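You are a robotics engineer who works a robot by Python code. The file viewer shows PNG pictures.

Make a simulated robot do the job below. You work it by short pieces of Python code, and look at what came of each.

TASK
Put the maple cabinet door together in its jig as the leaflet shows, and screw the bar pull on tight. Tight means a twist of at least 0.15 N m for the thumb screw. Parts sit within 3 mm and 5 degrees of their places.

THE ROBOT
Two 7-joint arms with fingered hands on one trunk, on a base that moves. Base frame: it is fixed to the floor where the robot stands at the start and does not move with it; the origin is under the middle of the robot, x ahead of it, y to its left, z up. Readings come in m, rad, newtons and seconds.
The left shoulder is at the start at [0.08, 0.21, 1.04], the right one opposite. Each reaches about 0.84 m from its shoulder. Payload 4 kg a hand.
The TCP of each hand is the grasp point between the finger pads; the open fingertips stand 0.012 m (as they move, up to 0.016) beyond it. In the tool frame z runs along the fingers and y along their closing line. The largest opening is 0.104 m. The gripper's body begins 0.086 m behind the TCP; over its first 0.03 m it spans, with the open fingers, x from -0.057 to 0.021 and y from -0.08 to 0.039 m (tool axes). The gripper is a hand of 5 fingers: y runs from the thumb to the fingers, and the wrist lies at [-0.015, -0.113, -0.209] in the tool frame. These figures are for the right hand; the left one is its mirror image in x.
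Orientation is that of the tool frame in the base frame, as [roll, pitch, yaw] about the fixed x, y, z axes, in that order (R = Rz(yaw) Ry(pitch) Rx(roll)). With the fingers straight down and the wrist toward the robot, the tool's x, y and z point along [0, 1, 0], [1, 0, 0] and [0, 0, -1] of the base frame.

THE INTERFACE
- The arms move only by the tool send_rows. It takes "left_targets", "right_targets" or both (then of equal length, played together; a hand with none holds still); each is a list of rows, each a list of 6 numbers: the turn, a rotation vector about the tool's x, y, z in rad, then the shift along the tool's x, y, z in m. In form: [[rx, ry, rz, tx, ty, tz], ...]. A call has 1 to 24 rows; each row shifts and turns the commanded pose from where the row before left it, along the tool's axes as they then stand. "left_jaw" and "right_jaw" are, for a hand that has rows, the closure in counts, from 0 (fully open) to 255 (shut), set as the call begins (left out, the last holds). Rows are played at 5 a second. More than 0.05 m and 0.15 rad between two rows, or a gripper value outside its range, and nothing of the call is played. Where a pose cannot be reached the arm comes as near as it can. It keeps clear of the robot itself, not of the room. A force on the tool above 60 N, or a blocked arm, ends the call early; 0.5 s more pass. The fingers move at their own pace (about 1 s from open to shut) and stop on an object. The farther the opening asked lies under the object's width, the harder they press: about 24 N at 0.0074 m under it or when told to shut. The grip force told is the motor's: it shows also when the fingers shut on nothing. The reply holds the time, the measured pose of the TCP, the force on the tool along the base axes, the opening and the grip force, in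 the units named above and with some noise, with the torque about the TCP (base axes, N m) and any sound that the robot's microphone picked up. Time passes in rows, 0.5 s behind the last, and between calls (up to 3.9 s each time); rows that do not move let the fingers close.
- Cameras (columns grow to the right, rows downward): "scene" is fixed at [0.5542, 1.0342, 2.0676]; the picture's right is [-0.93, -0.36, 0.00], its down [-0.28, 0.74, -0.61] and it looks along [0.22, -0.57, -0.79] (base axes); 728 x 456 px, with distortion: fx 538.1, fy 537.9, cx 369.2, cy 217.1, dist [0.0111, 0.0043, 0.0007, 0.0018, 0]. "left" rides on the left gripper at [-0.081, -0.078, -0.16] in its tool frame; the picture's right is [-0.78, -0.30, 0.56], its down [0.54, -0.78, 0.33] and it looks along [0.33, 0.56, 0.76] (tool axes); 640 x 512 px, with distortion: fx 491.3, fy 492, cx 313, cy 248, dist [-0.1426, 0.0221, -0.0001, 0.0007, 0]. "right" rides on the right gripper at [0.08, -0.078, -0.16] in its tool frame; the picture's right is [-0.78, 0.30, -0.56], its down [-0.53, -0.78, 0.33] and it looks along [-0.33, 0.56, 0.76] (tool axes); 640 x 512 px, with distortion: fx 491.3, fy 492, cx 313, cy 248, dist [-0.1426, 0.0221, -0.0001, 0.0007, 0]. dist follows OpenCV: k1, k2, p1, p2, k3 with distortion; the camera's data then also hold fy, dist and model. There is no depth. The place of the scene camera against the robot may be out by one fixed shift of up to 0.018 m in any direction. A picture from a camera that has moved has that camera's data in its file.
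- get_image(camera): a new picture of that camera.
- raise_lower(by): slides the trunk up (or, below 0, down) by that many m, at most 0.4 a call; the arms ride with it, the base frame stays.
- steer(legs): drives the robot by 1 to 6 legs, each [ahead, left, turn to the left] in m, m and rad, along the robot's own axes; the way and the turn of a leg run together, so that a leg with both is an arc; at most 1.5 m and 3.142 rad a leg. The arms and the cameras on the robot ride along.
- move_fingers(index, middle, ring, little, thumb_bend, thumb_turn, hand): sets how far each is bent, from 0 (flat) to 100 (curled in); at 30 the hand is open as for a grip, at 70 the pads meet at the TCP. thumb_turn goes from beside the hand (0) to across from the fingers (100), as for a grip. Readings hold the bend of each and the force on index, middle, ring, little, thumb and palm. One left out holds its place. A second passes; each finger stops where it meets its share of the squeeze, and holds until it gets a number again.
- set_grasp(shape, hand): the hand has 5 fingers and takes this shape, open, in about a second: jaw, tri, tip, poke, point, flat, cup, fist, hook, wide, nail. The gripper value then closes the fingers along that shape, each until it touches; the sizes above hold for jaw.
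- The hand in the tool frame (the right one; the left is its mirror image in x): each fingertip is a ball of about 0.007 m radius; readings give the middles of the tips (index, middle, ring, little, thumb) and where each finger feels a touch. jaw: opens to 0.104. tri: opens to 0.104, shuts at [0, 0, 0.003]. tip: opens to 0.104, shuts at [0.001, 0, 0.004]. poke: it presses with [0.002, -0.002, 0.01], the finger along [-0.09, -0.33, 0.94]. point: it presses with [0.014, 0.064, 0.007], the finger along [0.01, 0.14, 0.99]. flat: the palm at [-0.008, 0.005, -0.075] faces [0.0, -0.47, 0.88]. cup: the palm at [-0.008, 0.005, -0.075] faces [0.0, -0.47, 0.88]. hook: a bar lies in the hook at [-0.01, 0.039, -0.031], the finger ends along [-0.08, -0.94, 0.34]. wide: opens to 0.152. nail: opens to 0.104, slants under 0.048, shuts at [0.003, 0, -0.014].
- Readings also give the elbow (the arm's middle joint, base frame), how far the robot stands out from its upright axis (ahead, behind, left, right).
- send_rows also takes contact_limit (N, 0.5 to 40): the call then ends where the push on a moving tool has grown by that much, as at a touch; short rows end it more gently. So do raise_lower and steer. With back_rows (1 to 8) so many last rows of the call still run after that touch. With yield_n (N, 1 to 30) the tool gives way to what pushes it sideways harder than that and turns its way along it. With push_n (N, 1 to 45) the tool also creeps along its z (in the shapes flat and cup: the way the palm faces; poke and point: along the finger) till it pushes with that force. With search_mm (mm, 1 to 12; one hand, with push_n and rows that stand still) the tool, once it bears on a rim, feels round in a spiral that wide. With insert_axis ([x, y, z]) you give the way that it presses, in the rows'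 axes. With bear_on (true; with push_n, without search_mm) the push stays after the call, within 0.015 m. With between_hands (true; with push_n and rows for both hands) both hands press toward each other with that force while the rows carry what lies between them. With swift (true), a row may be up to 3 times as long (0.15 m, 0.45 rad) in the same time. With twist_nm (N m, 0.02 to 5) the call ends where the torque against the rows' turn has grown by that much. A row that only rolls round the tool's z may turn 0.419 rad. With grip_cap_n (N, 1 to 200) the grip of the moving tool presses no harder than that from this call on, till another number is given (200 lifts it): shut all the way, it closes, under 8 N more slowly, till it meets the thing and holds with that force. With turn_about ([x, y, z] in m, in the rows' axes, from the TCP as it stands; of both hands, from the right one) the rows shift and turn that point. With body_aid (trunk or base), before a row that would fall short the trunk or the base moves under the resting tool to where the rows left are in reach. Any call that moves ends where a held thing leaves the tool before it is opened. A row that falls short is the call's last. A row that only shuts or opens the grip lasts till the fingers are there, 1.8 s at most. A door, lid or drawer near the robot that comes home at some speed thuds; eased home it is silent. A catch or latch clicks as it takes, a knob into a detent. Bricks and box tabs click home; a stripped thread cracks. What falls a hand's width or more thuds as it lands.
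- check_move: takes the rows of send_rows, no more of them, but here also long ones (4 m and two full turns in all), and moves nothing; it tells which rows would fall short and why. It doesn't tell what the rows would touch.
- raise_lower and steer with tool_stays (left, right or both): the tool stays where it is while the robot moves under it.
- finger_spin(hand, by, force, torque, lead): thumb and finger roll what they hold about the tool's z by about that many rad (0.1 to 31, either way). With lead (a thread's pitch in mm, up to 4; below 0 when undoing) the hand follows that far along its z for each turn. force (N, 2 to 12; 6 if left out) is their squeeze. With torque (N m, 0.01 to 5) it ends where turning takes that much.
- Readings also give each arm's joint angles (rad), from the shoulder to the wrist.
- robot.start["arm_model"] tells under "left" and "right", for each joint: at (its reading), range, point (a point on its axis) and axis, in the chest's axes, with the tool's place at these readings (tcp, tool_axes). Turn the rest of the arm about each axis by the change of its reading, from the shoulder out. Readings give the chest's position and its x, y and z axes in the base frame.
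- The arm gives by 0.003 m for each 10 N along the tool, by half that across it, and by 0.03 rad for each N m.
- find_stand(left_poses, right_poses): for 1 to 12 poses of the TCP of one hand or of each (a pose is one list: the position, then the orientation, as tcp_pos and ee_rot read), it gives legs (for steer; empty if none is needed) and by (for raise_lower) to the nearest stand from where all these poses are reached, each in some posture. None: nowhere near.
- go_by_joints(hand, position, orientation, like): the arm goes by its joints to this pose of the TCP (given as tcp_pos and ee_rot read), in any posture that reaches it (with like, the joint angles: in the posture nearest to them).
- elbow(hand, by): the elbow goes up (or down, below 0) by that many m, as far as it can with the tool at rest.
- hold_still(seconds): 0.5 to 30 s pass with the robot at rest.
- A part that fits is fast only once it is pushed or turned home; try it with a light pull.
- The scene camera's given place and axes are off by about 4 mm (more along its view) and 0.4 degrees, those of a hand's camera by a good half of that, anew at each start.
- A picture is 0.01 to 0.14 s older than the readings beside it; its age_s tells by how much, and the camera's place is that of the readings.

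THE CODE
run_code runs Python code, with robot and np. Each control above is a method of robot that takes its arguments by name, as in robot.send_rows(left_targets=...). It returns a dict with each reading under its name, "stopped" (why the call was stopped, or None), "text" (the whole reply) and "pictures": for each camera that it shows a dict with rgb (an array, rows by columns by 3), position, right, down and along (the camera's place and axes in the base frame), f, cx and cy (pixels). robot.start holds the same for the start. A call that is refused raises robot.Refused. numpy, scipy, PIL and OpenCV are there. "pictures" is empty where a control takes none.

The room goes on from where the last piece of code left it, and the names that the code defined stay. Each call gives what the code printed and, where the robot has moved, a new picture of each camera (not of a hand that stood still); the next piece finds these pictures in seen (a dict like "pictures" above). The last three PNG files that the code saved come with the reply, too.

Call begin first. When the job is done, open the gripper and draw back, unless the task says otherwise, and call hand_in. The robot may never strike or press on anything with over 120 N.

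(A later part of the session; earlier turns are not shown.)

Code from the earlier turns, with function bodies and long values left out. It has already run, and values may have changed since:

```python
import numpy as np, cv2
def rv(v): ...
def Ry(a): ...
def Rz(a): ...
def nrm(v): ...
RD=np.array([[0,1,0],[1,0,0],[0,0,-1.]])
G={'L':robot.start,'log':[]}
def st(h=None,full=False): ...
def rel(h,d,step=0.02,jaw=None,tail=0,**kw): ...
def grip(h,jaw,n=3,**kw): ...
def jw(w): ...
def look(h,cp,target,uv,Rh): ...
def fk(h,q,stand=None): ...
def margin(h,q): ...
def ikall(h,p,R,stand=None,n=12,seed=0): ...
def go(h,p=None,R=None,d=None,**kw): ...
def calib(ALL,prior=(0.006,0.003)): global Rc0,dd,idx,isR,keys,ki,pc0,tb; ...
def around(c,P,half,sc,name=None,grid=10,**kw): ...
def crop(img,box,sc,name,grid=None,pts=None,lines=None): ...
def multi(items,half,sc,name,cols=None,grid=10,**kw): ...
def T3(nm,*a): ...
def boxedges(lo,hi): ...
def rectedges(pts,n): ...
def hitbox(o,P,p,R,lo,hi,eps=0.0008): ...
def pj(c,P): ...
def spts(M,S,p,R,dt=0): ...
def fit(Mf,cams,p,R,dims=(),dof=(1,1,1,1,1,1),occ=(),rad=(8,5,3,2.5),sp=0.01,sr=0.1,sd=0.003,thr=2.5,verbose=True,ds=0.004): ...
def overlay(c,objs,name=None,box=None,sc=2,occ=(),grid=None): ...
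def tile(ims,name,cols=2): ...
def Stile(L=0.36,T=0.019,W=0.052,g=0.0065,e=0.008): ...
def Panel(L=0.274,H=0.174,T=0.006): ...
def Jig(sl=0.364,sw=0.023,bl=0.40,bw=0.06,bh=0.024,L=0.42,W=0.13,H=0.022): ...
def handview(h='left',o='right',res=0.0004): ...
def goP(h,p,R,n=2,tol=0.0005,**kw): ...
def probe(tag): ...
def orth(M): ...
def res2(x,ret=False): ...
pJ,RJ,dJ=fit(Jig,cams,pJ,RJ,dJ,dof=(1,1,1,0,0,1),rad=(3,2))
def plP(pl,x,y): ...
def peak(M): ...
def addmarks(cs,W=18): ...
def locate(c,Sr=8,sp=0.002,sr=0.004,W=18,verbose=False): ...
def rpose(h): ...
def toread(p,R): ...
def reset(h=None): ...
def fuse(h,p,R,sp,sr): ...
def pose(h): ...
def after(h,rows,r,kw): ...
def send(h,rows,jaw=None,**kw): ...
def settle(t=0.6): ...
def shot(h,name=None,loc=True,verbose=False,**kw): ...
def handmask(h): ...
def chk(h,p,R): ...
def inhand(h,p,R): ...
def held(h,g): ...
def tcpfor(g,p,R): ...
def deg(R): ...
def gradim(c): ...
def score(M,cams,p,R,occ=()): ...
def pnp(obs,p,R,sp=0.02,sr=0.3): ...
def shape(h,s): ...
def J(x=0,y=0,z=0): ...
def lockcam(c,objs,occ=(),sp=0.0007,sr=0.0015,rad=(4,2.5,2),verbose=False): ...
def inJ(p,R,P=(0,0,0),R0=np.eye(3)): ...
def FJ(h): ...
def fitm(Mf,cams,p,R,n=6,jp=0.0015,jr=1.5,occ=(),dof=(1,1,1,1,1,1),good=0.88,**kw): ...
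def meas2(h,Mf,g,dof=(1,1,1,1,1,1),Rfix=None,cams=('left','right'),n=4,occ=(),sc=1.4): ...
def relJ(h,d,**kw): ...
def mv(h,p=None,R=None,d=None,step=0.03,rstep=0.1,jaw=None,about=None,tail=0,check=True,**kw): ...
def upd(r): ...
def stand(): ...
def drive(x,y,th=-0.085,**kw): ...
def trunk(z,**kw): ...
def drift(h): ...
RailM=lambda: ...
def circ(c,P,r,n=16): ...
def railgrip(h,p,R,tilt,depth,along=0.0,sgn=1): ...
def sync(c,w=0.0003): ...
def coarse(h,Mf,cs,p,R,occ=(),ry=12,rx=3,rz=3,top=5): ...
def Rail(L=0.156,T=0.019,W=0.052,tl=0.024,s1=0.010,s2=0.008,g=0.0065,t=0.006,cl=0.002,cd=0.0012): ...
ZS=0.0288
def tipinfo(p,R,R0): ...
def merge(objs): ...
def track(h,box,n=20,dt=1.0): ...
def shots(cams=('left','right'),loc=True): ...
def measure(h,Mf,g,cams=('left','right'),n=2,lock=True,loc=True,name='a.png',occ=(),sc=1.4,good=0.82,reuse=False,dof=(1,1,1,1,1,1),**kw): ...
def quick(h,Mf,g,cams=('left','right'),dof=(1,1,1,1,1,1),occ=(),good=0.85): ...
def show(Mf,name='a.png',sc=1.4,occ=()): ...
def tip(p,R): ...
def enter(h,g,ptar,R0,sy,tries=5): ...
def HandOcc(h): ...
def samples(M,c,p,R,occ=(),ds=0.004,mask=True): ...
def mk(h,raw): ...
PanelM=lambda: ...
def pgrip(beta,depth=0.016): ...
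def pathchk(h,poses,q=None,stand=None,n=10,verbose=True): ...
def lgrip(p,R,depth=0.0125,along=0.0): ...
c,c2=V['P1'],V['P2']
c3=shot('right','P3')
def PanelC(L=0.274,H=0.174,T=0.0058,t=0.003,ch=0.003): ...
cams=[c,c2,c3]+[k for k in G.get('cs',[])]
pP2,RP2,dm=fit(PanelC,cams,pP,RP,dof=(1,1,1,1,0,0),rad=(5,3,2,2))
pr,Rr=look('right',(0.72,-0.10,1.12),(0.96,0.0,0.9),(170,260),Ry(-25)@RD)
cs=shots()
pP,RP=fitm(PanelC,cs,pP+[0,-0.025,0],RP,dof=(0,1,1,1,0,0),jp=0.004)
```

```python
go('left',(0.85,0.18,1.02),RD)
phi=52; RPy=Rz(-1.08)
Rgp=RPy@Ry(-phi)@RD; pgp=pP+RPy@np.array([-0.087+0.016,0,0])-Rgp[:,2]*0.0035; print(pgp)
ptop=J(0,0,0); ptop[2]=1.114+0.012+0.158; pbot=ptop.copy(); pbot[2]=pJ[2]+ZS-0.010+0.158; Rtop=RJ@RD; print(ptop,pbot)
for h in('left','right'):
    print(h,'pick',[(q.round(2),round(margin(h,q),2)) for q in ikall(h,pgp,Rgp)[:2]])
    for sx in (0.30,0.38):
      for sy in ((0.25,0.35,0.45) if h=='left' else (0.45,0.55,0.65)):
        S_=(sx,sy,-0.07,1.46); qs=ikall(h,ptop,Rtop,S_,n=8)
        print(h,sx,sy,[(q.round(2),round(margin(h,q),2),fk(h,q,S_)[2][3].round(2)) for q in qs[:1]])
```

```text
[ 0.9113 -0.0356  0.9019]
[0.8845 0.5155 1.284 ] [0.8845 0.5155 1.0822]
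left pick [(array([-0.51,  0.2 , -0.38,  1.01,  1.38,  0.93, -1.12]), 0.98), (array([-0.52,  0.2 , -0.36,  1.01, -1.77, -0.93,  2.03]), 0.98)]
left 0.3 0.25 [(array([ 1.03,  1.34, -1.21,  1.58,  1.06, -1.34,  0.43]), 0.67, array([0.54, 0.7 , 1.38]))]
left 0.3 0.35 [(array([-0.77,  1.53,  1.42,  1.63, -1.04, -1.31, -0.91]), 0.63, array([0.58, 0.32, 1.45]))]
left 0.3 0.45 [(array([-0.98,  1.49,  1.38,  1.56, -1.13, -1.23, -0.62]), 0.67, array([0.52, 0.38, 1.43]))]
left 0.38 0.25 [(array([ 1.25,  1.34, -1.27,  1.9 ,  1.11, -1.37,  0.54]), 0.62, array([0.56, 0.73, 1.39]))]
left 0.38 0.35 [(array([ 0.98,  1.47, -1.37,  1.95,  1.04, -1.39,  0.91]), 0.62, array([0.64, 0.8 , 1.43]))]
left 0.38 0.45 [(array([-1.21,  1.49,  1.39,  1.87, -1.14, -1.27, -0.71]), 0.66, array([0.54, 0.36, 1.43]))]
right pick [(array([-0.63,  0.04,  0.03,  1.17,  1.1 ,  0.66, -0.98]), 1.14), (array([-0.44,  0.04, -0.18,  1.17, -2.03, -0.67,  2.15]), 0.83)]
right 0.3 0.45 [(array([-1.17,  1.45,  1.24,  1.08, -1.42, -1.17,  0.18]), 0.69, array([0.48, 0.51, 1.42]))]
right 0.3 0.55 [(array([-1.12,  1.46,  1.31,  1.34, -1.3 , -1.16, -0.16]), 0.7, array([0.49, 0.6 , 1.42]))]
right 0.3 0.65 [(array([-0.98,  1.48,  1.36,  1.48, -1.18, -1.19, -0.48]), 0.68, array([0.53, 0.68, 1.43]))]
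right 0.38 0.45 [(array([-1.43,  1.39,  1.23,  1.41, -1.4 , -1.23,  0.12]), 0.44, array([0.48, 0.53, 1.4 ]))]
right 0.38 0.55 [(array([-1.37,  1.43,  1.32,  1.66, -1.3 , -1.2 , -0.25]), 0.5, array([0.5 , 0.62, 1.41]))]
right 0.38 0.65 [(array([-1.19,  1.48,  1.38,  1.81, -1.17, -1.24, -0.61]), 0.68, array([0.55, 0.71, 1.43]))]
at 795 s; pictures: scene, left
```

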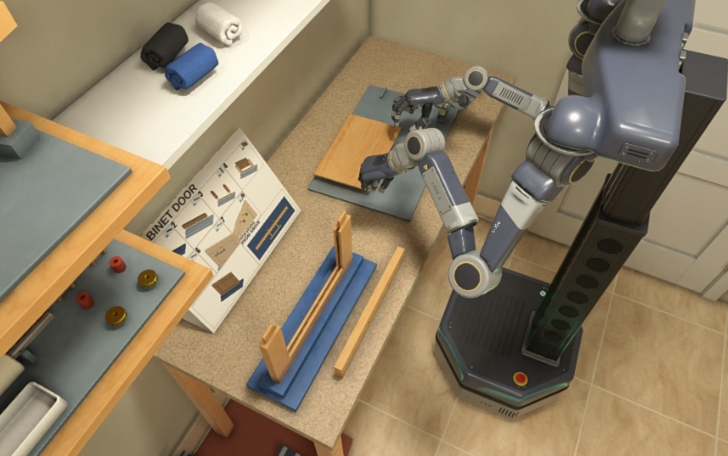

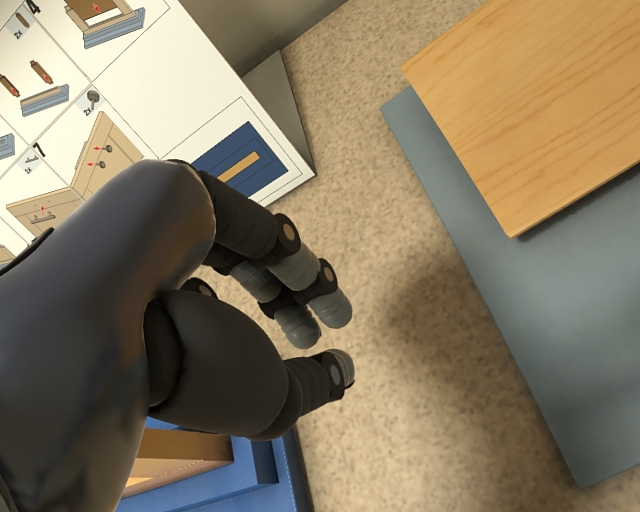

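```python
pr,Rr=look('right',(0.72,-0.33,1.06),(0.90,-0.03,0.9),(170,290),Rz(30)@Ry(-35)@RD); print(pr,Rr[:,2],pr+Rr@[-0.015,-0.113,-0.209]); go('right',pr+[0,0,0.0],Rr)
go('left',(0.85,0.02,0.98),RPy@Ry(-30)@RD,jaw=jw(0.024))
go('left',pgp+[-0.06,0,0.03],Rgp,step=0.015,rstep=0.06); go('left',pgp+[-0.04,0,0.0],Rgp,step=0.008,contact_limit=3); st('left',True)
cs=shots(); pP_,RP_=fitm(PanelC,cs,pP,RP,dof=(1,1,1,1,0,0),n=2)
tile([overlay(k,[(PanelC(),pP_,RP_)],sc=1.4) for k in cs],'a.png')
pt,Rt=pose('left'); print(pt+np.array(G['L']['left_fingertips'])@Rt.T)
```

```text
[ 0.8552 -0.2134  0.977 ] [ 0.1627  0.7015 -0.6938] [ 0.7756 -0.428   1.0426]
left p [ 0.8711 -0.0355  0.9014] z [ 0.788 -0.013 -0.616] y [ 0.616 -0.011  0.788] F [0.3, 1.1, 0.3] T [0.0, 0.02, 0.0] open 0.0226 g 0.0 ff [0.0, 0.1, 0.0, 0.0, 0.1, 0.0]
   q [0.136, 0.323, -1.492, 1.103, -1.34, -1.26, 2.004] elbow [0.553, 0.252, 1.0444] bend [61.0, 61.0, 95.0, 96.0, 62.0, 100.0] 
   tips [[-0.008, 0.0194, 0.0045], [0.009, 0.0187, 0.0044], [0.0248, -0.0072, -0.0552], [0.0363, -0.0077, -0.063], [0.0003, -0.0197, 0.0037]] 
base [0.3742, 0.0145, -0.048] chest [0.3742, 0.0188, 1.3309] t 806.4
fitm p [ 0.9849 -0.0392  0.9006] dp [-0.1 -2.2  0.9] dR(base) [-0.    0.    0.37] scores [0.93, 0.975, 0.971, 0.965, 0.971] 0.967
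[[ 0.8869 -0.044   0.9135]
 [ 0.8866 -0.027   0.913 ]
 [ 0.824  -0.0102  0.9294]
 [ 0.8177  0.0014  0.9338]
 [ 0.8622 -0.0353  0.8832]]
at 806 s; pictures: scene, right, left, a.png
```

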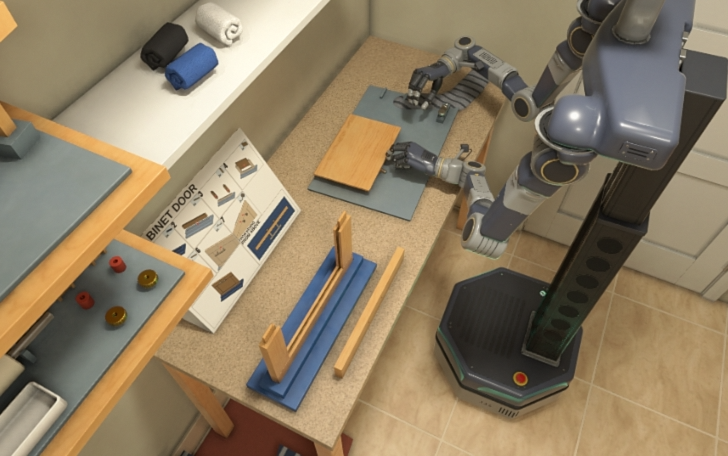

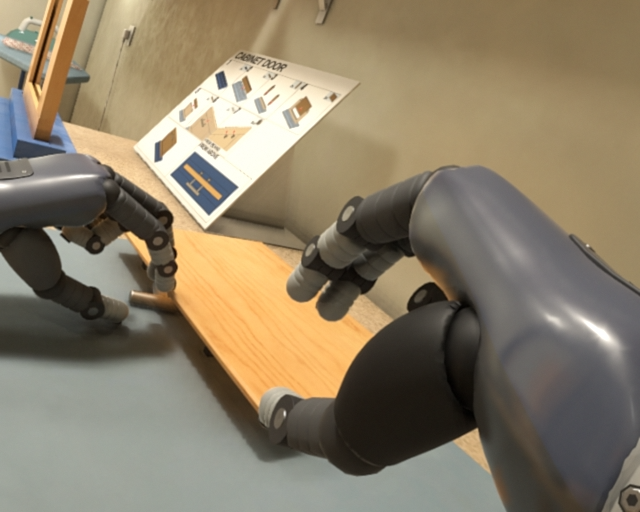

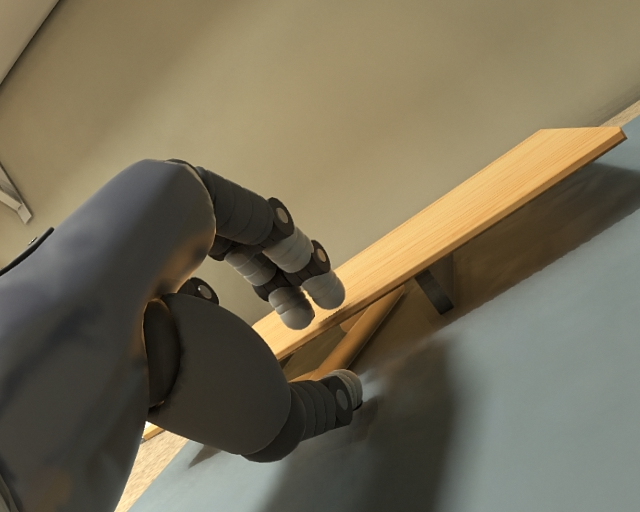

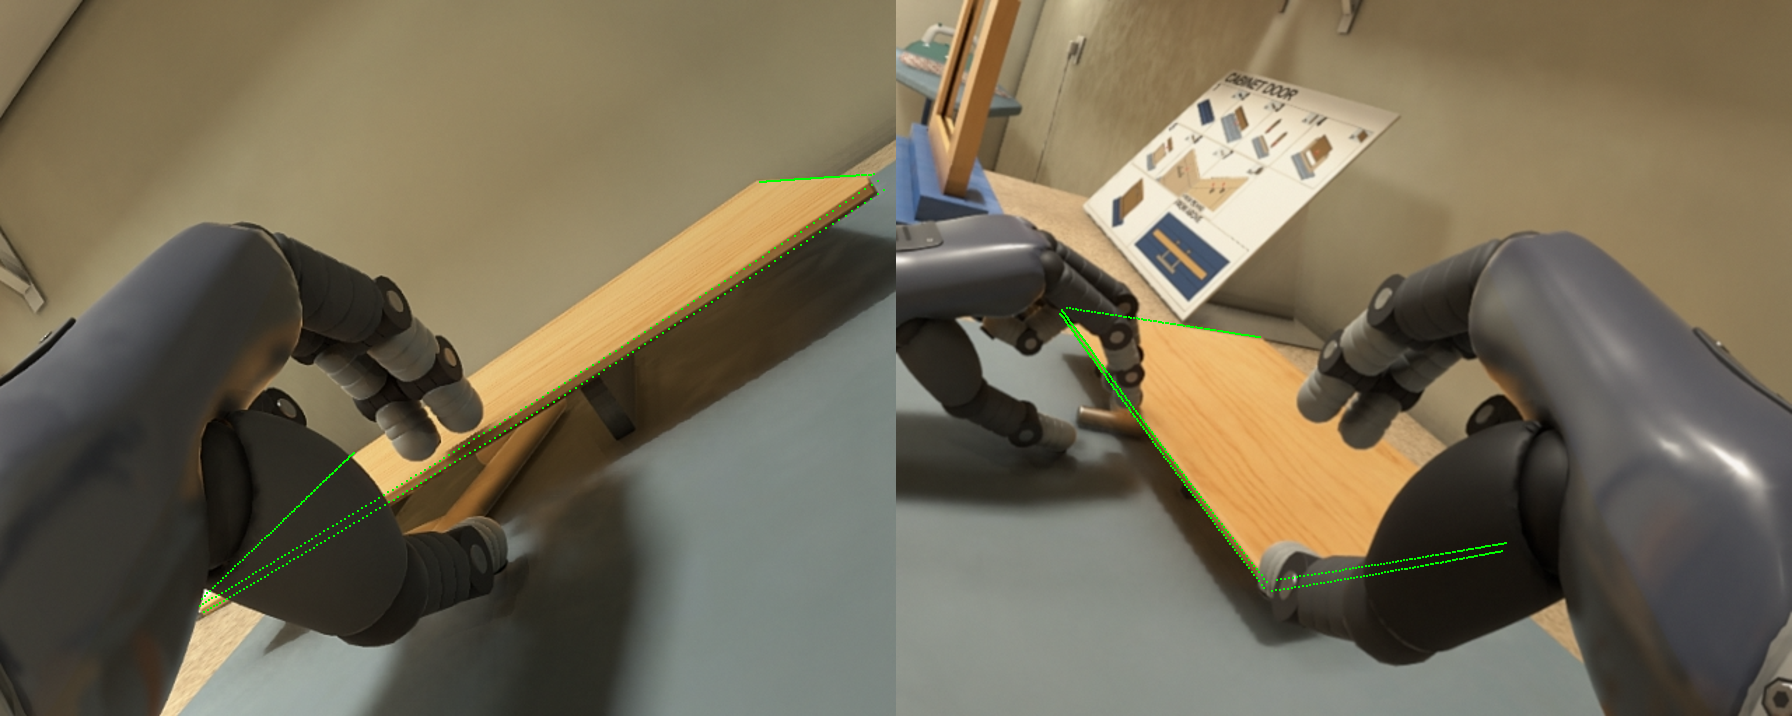

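```python
rel('left',[0,-0.001,0.002]); r=rel('left',RPy@np.array([0.0415,0,0]),step=0.005,contact_limit=2.5); settle(); st('left')
pt,Rt=pose('left'); print(pt+np.array(G['L']['left_fingertips'])@Rt.T)
cs=shots(); tile([overlay(cs[0],[(PanelC(),pP,RP)],box=(200,200,500,450),sc=3),overlay(cs[1],[(PanelC(),pP,RP)],box=(0,160,300,410),sc=3)],'a.png')
```

```text
left p [ 0.9131 -0.0375  0.9022] z [ 0.787 -0.012 -0.617] y [ 0.616 -0.01   0.787] F [0.6, 0.3, -0.2] T [0.01, -0.05, 0.02] open 0.0226 g 0.1 ff [0.1, 0.1, 0.0, 0.1, 0.1, 0.0]
[[ 0.9285 -0.0458  0.9147]
 [ 0.9283 -0.0288  0.9142]
 [ 0.8656 -0.012   0.9306]
 [ 0.8594 -0.0004  0.935 ]
 [ 0.9039 -0.0371  0.8844]]
at 810 s; pictures: scene, left, a.png
```

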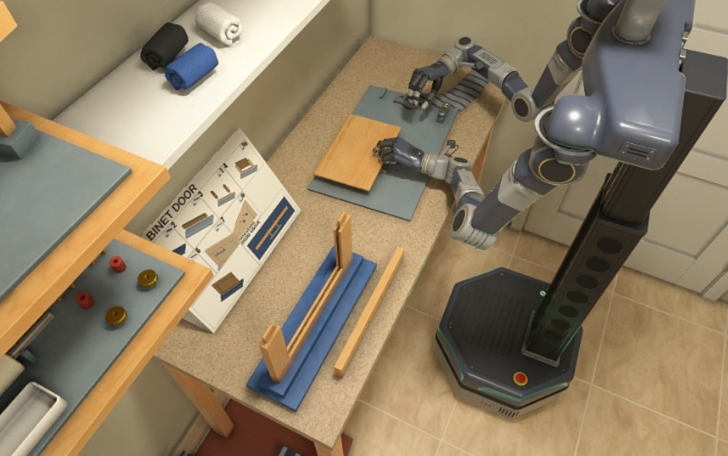

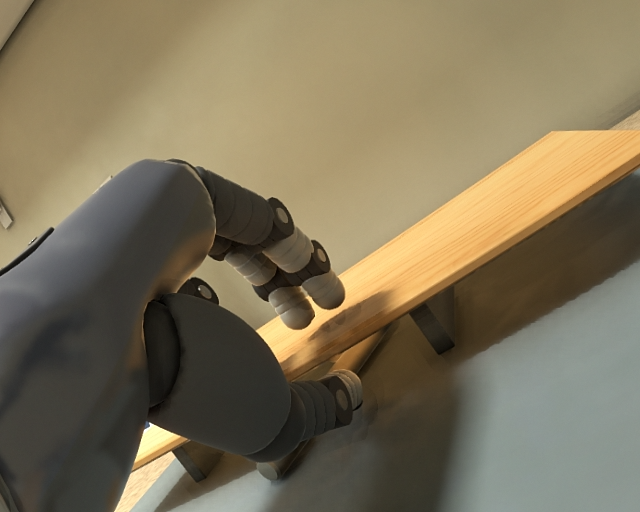

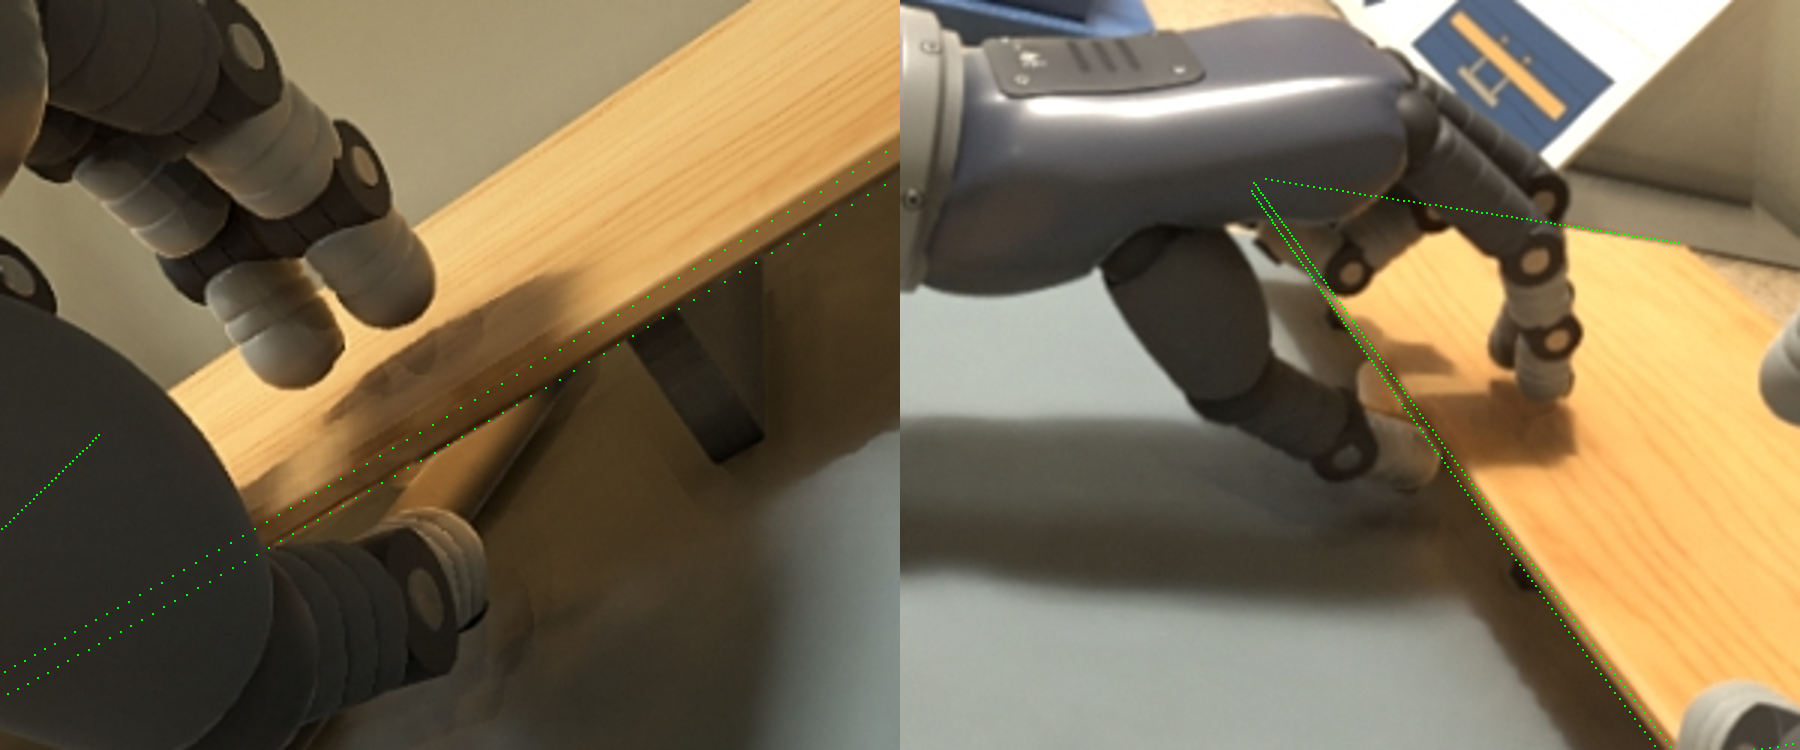

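```python
rel('left',RPy@np.array([0.003,0,0.0]),step=0.003)
grip('left',255,8,grip_cap_n=12); st('left',True)
rel('left',[0.002,0,0.02],step=0.004); settle(); st('left',True)
cs=shots(); tile([overlay(cs[0],[(PanelC(),pP,RP)],sc=1.4),overlay(cs[1],[(PanelC(),pP,RP)],box=(0,160,300,410),sc=3)],'a.png')
```

```text
left p [ 0.9157 -0.0375  0.9021] z [ 0.787 -0.011 -0.617] y [ 0.617 -0.01   0.787] F [-0.1, 0.1, 1.6] T [-0.05, -0.31, -0.03] open 0.0093 g 11.6 ff [6.4, 7.6, 0.0, 0.0, 13.0, 0.0]
   q [0.037, 0.424, -1.408, 0.998, -1.278, -1.211, 2.054] elbow [0.5859, 0.2454, 1.0551] bend [67.0, 66.0, 100.0, 100.0, 67.0, 100.0] 
   tips [[-0.0089, 0.0112, 0.0042], [0.0092, 0.0122, 0.0046], [0.0255, -0.0061, -0.065], [0.0357, -0.006, -0.0696], [-0.0004, -0.0121, 0.0026]] 
base [0.3742, 0.0145, -0.048] chest [0.3739, 0.0188, 1.331] t 812.5
left p [ 0.9174 -0.0376  0.9222] z [ 0.788 -0.011 -0.615] y [ 0.615 -0.01   0.788] F [0.9, -0.1, 0.6] T [0.01, -0.2, 0.02] open 0.0084 g 12.4 ff [4.7, 4.9, 0.1, 0.1, 9.1, 0.0]
   q [0.093, 0.415, -1.41, 1.093, -1.271, -1.194, 1.967] elbow [0.5797, 0.25, 1.0552] bend [68.0, 68.0, 100.0, 100.0, 67.0, 100.0] 
   tips [[-0.008, 0.01, 0.0036], [0.0096, 0.0111, 0.0032], [0.0242, -0.0047, -0.065], [0.036, -0.006, -0.0702], [0.0007, -0.0089, 0.0012]] 
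base [0.3742, 0.0145, -0.048] chest [0.3744, 0.0188, 1.3309] t 814.7
at 815 s; pictures: scene, left, a.png
```

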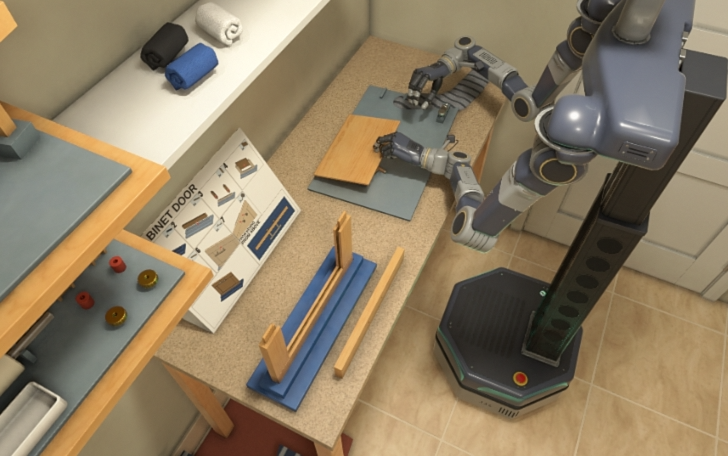

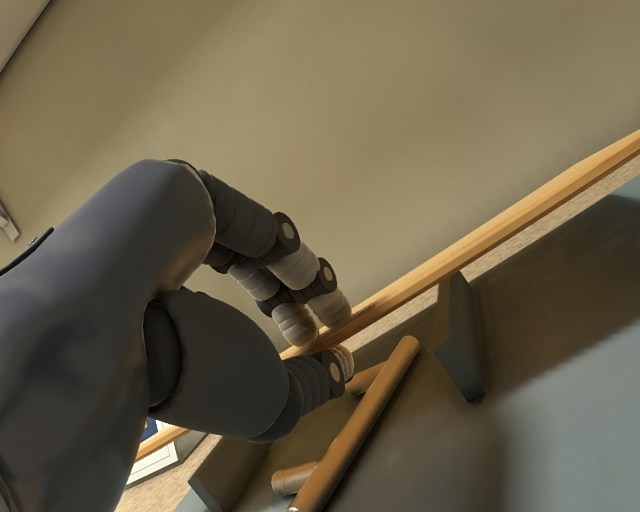

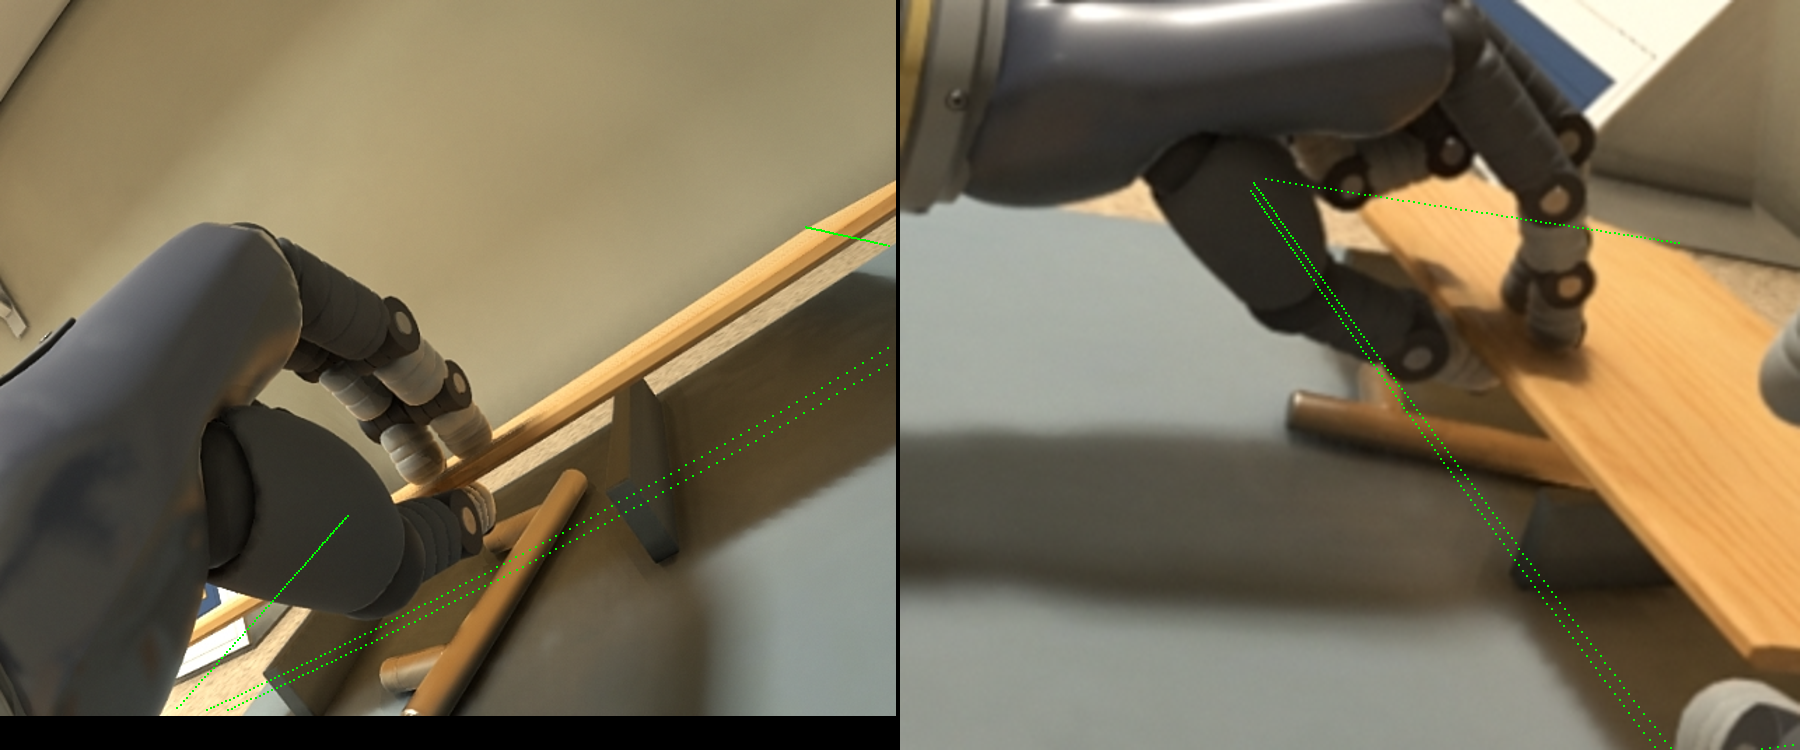

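```python
go('left',(0.926,-0.0378,0.985),step=0.005); st('left',True)
grip('left',255,4,grip_cap_n=200); st('left',True)
pt,Rt=pose('left')
# panel axes in the hand: z of the panel points away from the hand
Rin=np.array([[0,-1,0],[1,0,0],[0,0,1.]]).T
print(Rt@Rin, RP)
gP=(np.array([0,0,0.087-0.0165]),np.array([[0,1.,0],[-1,0,0],[0,0,1]])); print(Rt@gP[1])
gP,p,R=measure('left',PanelC,gP,lock=False,good=0.6)
```

```text
left p [ 0.9263 -0.0378  0.9839] z [ 0.788 -0.01  -0.615] y [ 0.615 -0.009  0.788] F [0.0, -0.7, -1.0] T [0.01, -0.03, -0.02] open 0.0055 g 11.7 ff [4.3, 3.6, 0.0, 0.0, 8.6, 0.0]
   q [0.168, 0.428, -1.377, 1.3, -1.201, -1.154, 1.745] elbow [0.5819, 0.2603, 1.0563] bend [70.0, 70.0, 100.0, 100.0, 68.0, 100.0] 
   tips [[-0.0078, 0.0067, 0.0026], [0.0098, 0.007, 0.0027], [0.0244, -0.0053, -0.0659], [0.0366, -0.0061, -0.0712], [-0.0009, -0.0087, 0.0028]] 
base [0.3742, 0.0145, -0.048] chest [0.3747, 0.0188, 1.3309] t 818.4
left p [ 0.9263 -0.0378  0.9839] z [ 0.788 -0.01  -0.615] y [ 0.615 -0.009  0.788] F [0.4, 0.1, -1.3] T [-0.04, -0.04, 0.02] open 0.0039 g 24.0 ff [11.7, 8.8, 0.1, 0.0, 21.0, 0.1]
   q [0.168, 0.428, -1.377, 1.3, -1.203, -1.154, 1.745] elbow [0.5819, 0.2603, 1.0563] bend [70.0, 70.0, 100.0, 100.0, 69.0, 100.0] 
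   tips [[-0.0095, 0.0063, 0.0035], [0.0101, 0.0076, 0.003], [0.025, -0.0041, -0.0658], [0.0365, -0.0055, -0.07], [0.0003, -0.0068, 0.0022]] 
base [0.3742, 0.0145, -0.048] chest [0.3746, 0.0189, 1.3309] t 819.2
[[-0.6151  0.0137  0.7884]
 [ 0.0093  0.9999 -0.0102]
 [-0.7884  0.001  -0.6151]] [[ 0.      0.0188  0.9998]
 [-0.      0.9998 -0.0188]
 [-1.      0.      0.    ]]
[[-0.6151  0.0137  0.7884]
 [ 0.0093  0.9999 -0.0102]
 [-0.7884  0.001  -0.6151]]
fitm p [ 0.9819 -0.0632  0.9288] dp [  0.2 -25.  -11.5] dR(base) [-0.31  7.12 -5.51] scores [0.665, 0.67, 0.645, 0.821, 0.818] 0.812
  score 0.812 in hand [-25.   -8.7  78. ] turned (tool axes) [ 7.11 -4.59  3.08]
at 819 s; pictures: scene, left, a.png
```

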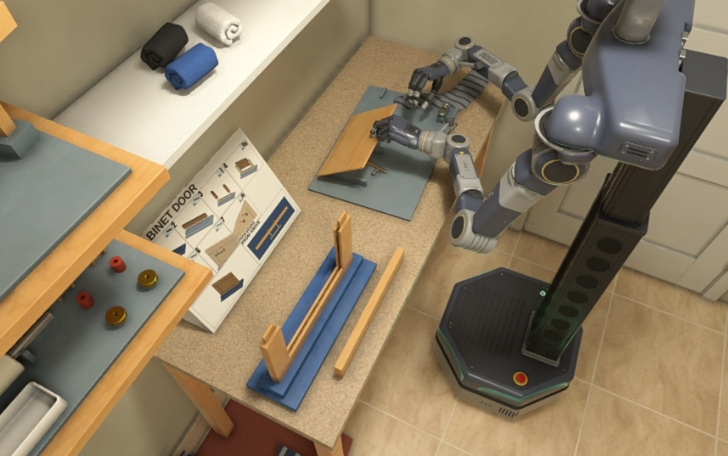

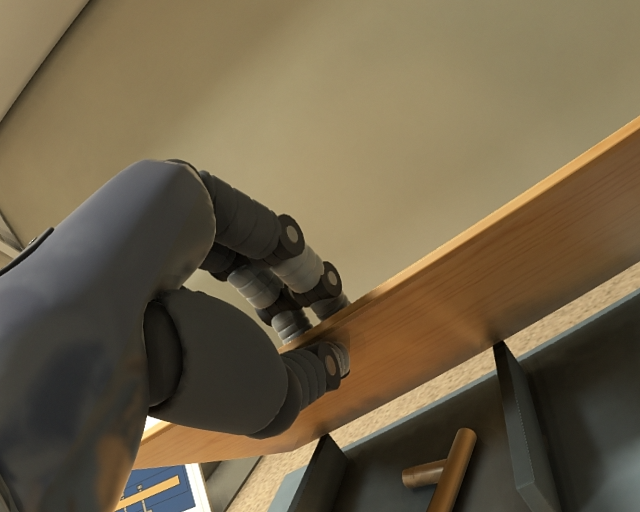

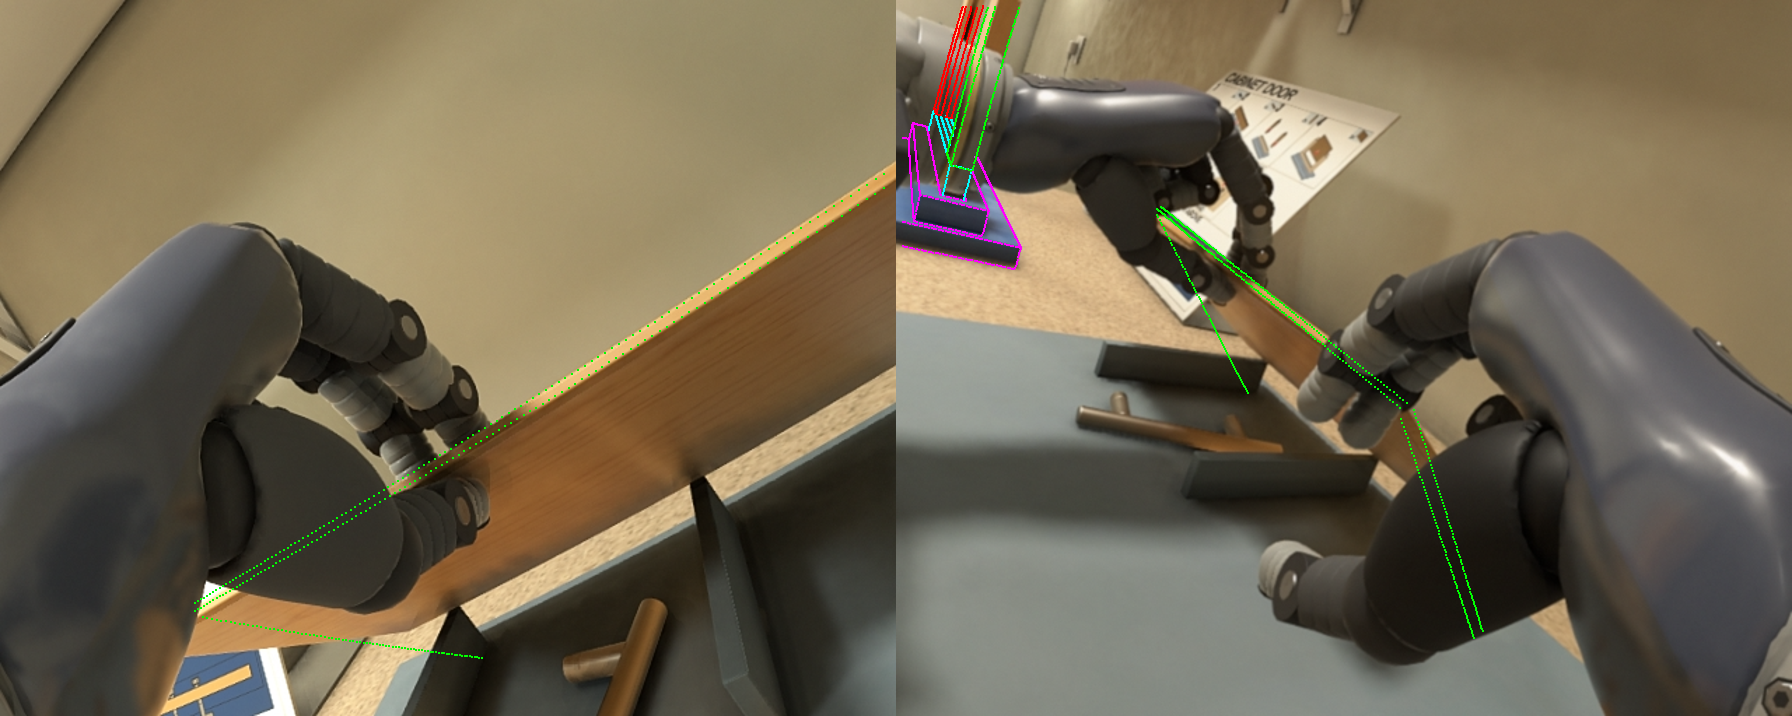

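```python
t=open('lib6.py').read(); s=t[t.index('def samples'):t.index('def spts')]
s=s.replace("ok=(dots>0.03).any(0)","ok=(dots>0.03).any(0) if ei not in M.get('sil',()) else ((dots[0]>0.02)!=(dots[1]>0.02))")
s+='''
def PanelC(L=0.274,H=0.174,T=0.0058,t=0.003,ch=0.003):
    E=[];A=lambda *v:np.array(v,float);sil=set()
    for sx in(-1,1):
        for sz in(-1,1):
            nc=nrm([sx*ch,0,sz*(T-t)/2])
            E.append((A(sx*t/2,-L/2,sz*H/2),A(sx*t/2,L/2,sz*H/2),[A(0,0,sz),nc]))
            sil.add(len(E)); E.append((A(sx*T/2,-L/2,sz*(H/2-ch)),A(sx*T/2,L/2,sz*(H/2-ch)),[A(sx,0,0),nc]))
        for sy in(-1,1):
            E.append((A(sx*T/2,sy*L/2,-H/2+ch),A(sx*T/2,sy*L/2,H/2-ch),[A(sx,0,0),A(0,sy,0)]))
    return {'E':E,'sil':sil,'B':[([-t/2+1e-4,-L/2,-H/2],[t/2-1e-4,L/2,H/2]),([-T/2,-L/2,-H/2+0.012],[T/2,L/2,H/2-0.012])]}
'''
open('lib13.py','w').write(s); exec(s)
Rin=np.array([[0,1.,0],[-1,0,0],[0,0,1]])
Rq=rv([np.radians(-3),0,0]); gP=(Rq@np.array([0,0,0.087-0.018]),Rq@Rin)
gP,p,R=measure('left',PanelC,gP,lock=False,good=0.6,reuse=True); print(deg(gP[1]@Rin.T),p,R[:,2])
```

```text
fitm p [ 0.9885 -0.0365  0.9434] dp [ 5.8  1.7 -0.8] dR(base) [-0.44 -1.95 -0.34] scores [0.57, 0.669, 0.862, 0.745, 0.858] 0.86
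  score 0.860 in hand [ 1.8  6.6 73.9] turned (tool axes) [-1.96 -0.52 -0.11]
[-4.96 -0.52 -0.13] [ 0.9885 -0.0365  0.9434] [ 0.838  -0.0198 -0.5453]
at 819 s; pictures: a.png
```

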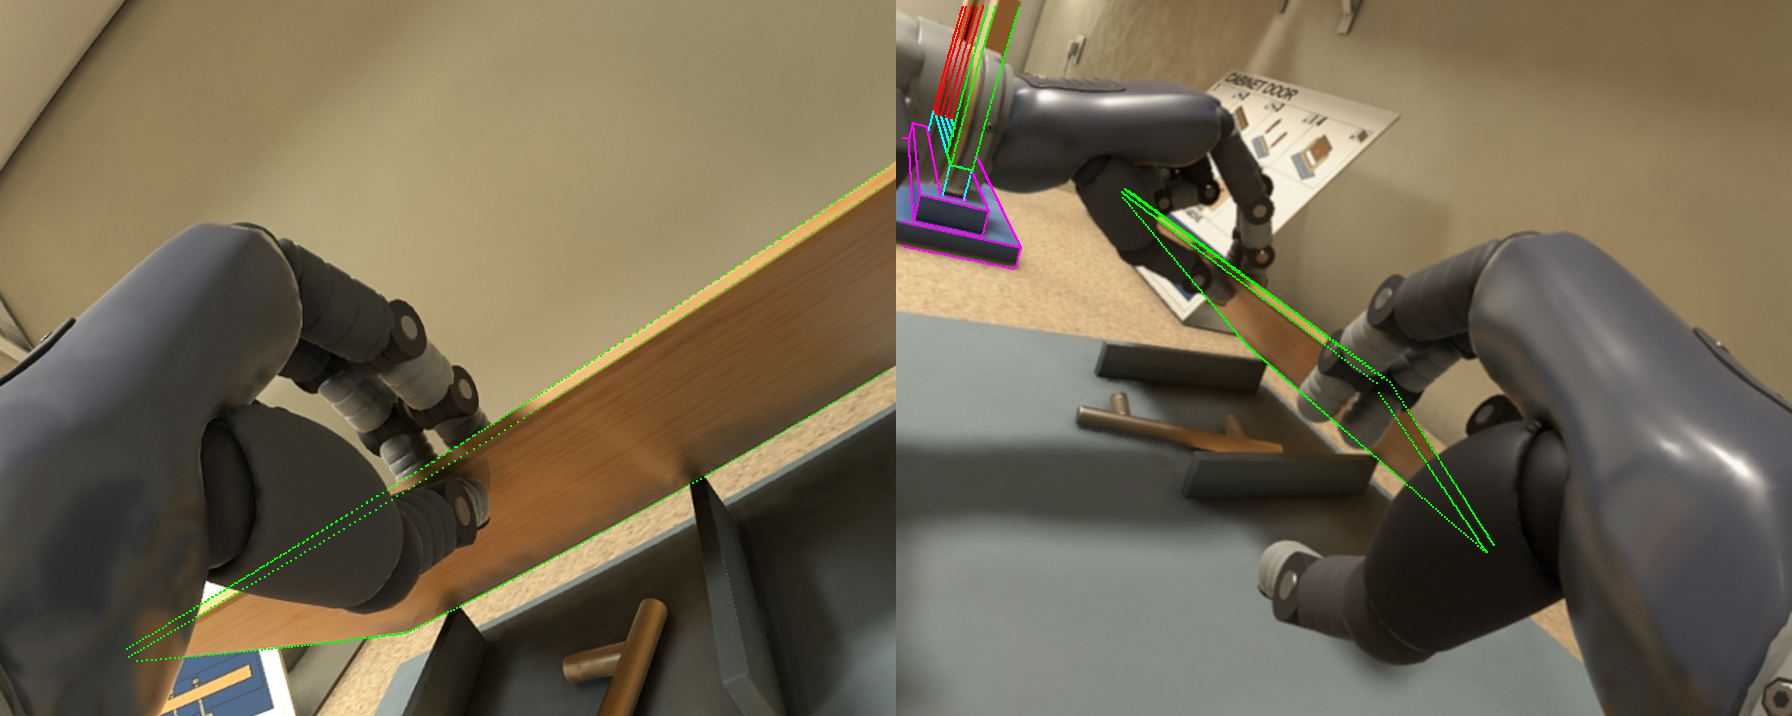

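```python
pr,Rr=look('right',(0.60,-0.36,1.14),(0.92,-0.03,0.99),(170,250),Rz(30)@Ry(-45)@RD); print(pr,Rr[:,2],pr+Rr@[-0.015,-0.113,-0.209]); go('right',pr,Rr)
for th,x,dz in ((45,0.928,0),(60,0.93,0.002),(75,0.925,0.012),(90,0.91,0.03)):
    go('left',(x,-0.0378,0.897+0.158*np.sin(np.radians(th))+dz),RPy@Ry(-(90-th))@RD,step=0.008,rstep=0.04); st('left')
gP=(np.array([0.001,0,0.074]),Rin)
gP,p,R=measure('left',PanelC,gP,lock=False,good=0.6); print(deg(gP[1]@Rin.T),p,R[:,2]); st('left',True)
```

```text
[ 0.7664 -0.2785  1.0735] [ 0.3992  0.5993 -0.6939] [ 0.6366 -0.4679  1.1365]
left p [ 0.9291 -0.0382  1.009 ] z [ 0.708 -0.013 -0.706] y [ 0.706 -0.013  0.708] F [-0.2, -0.1, -1.8] T [0.0, -0.01, 0.05] open 0.003 g 23.8 ff [13.0, 8.4, 0.0, 0.0, 22.1, 0.1]
left p [ 0.9304 -0.0374  1.0364] z [ 0.498 -0.012 -0.867] y [ 0.867 -0.02   0.498] F [-0.5, 0.0, -1.4] T [0.01, 0.01, 0.07] open 0.0029 g 24.4 ff [12.0, 9.3, 0.0, 0.0, 21.8, 0.0]
left p [ 0.9247 -0.0374  1.0602] z [ 0.261 -0.005 -0.965] y [ 0.965 -0.02   0.261] F [-0.2, -0.4, -2.0] T [-0.04, -0.01, 0.02] open 0.0043 g 24.0 ff [11.3, 9.2, 0.0, 0.1, 20.7, 0.0]
left p [ 0.9093 -0.0379  1.0857] z [-0.001  0.001 -1.   ] y [ 1.    -0.019 -0.001] F [-0.1, -0.9, -1.7] T [0.03, 0.02, 0.02] open 0.0028 g 23.6 ff [13.6, 5.7, 0.1, 0.1, 19.2, 0.0]
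fitm p [ 0.9077 -0.0436  1.0116] dp [-0.9 -6.9 -0.8] dR(base) [-0.05 -0.47  2.39] scores [0.373, 0.375, 0.379, 0.355, 0.381] 0.377
fitm p [ 0.9064 -0.0398  1.0117] dp [-0.   1.  -0.1] dR(base) [ 0.37 -0.17  3.8 ] scores [0.549, 0.604, 0.898, 0.665, 0.895] 0.895
  score 0.895 in hand [-2.2 -2.  74.8] turned (tool axes) [ -1.13   1.7  -17.06]
[ -1.13   1.7  -17.06] [ 0.9064 -0.0398  1.0117] [ 0.0136  0.0336 -0.9993]
left p [ 0.9087 -0.0377  1.0864] z [-0.002  0.002 -1.   ] y [ 1.    -0.02  -0.002] F [-0.1, -0.9, -1.7] T [0.03, 0.02, 0.02] open 0.0028 g 23.6 ff [13.6, 5.7, 0.1, 0.1, 19.2, 0.0]
   q [-0.07, 0.913, -0.813, 1.499, 0.154, -1.728, 0.892] elbow [0.6879, 0.214, 1.1327] bend [70.0, 72.0, 100.0, 100.0, 69.0, 100.0] 
   tips [[-0.0062, 0.0072, 0.0027], [0.0096, 0.0045, 0.0009], [0.025, -0.0041, -0.0658], [0.0365, -0.0055, -0.07], [-0.0045, -0.0088, 0.0027]] 
base [0.3742, 0.0145, -0.048] chest [0.3754, 0.0177, 1.3295] t 831.3
at 831 s; pictures: scene, right, left, a.png
```

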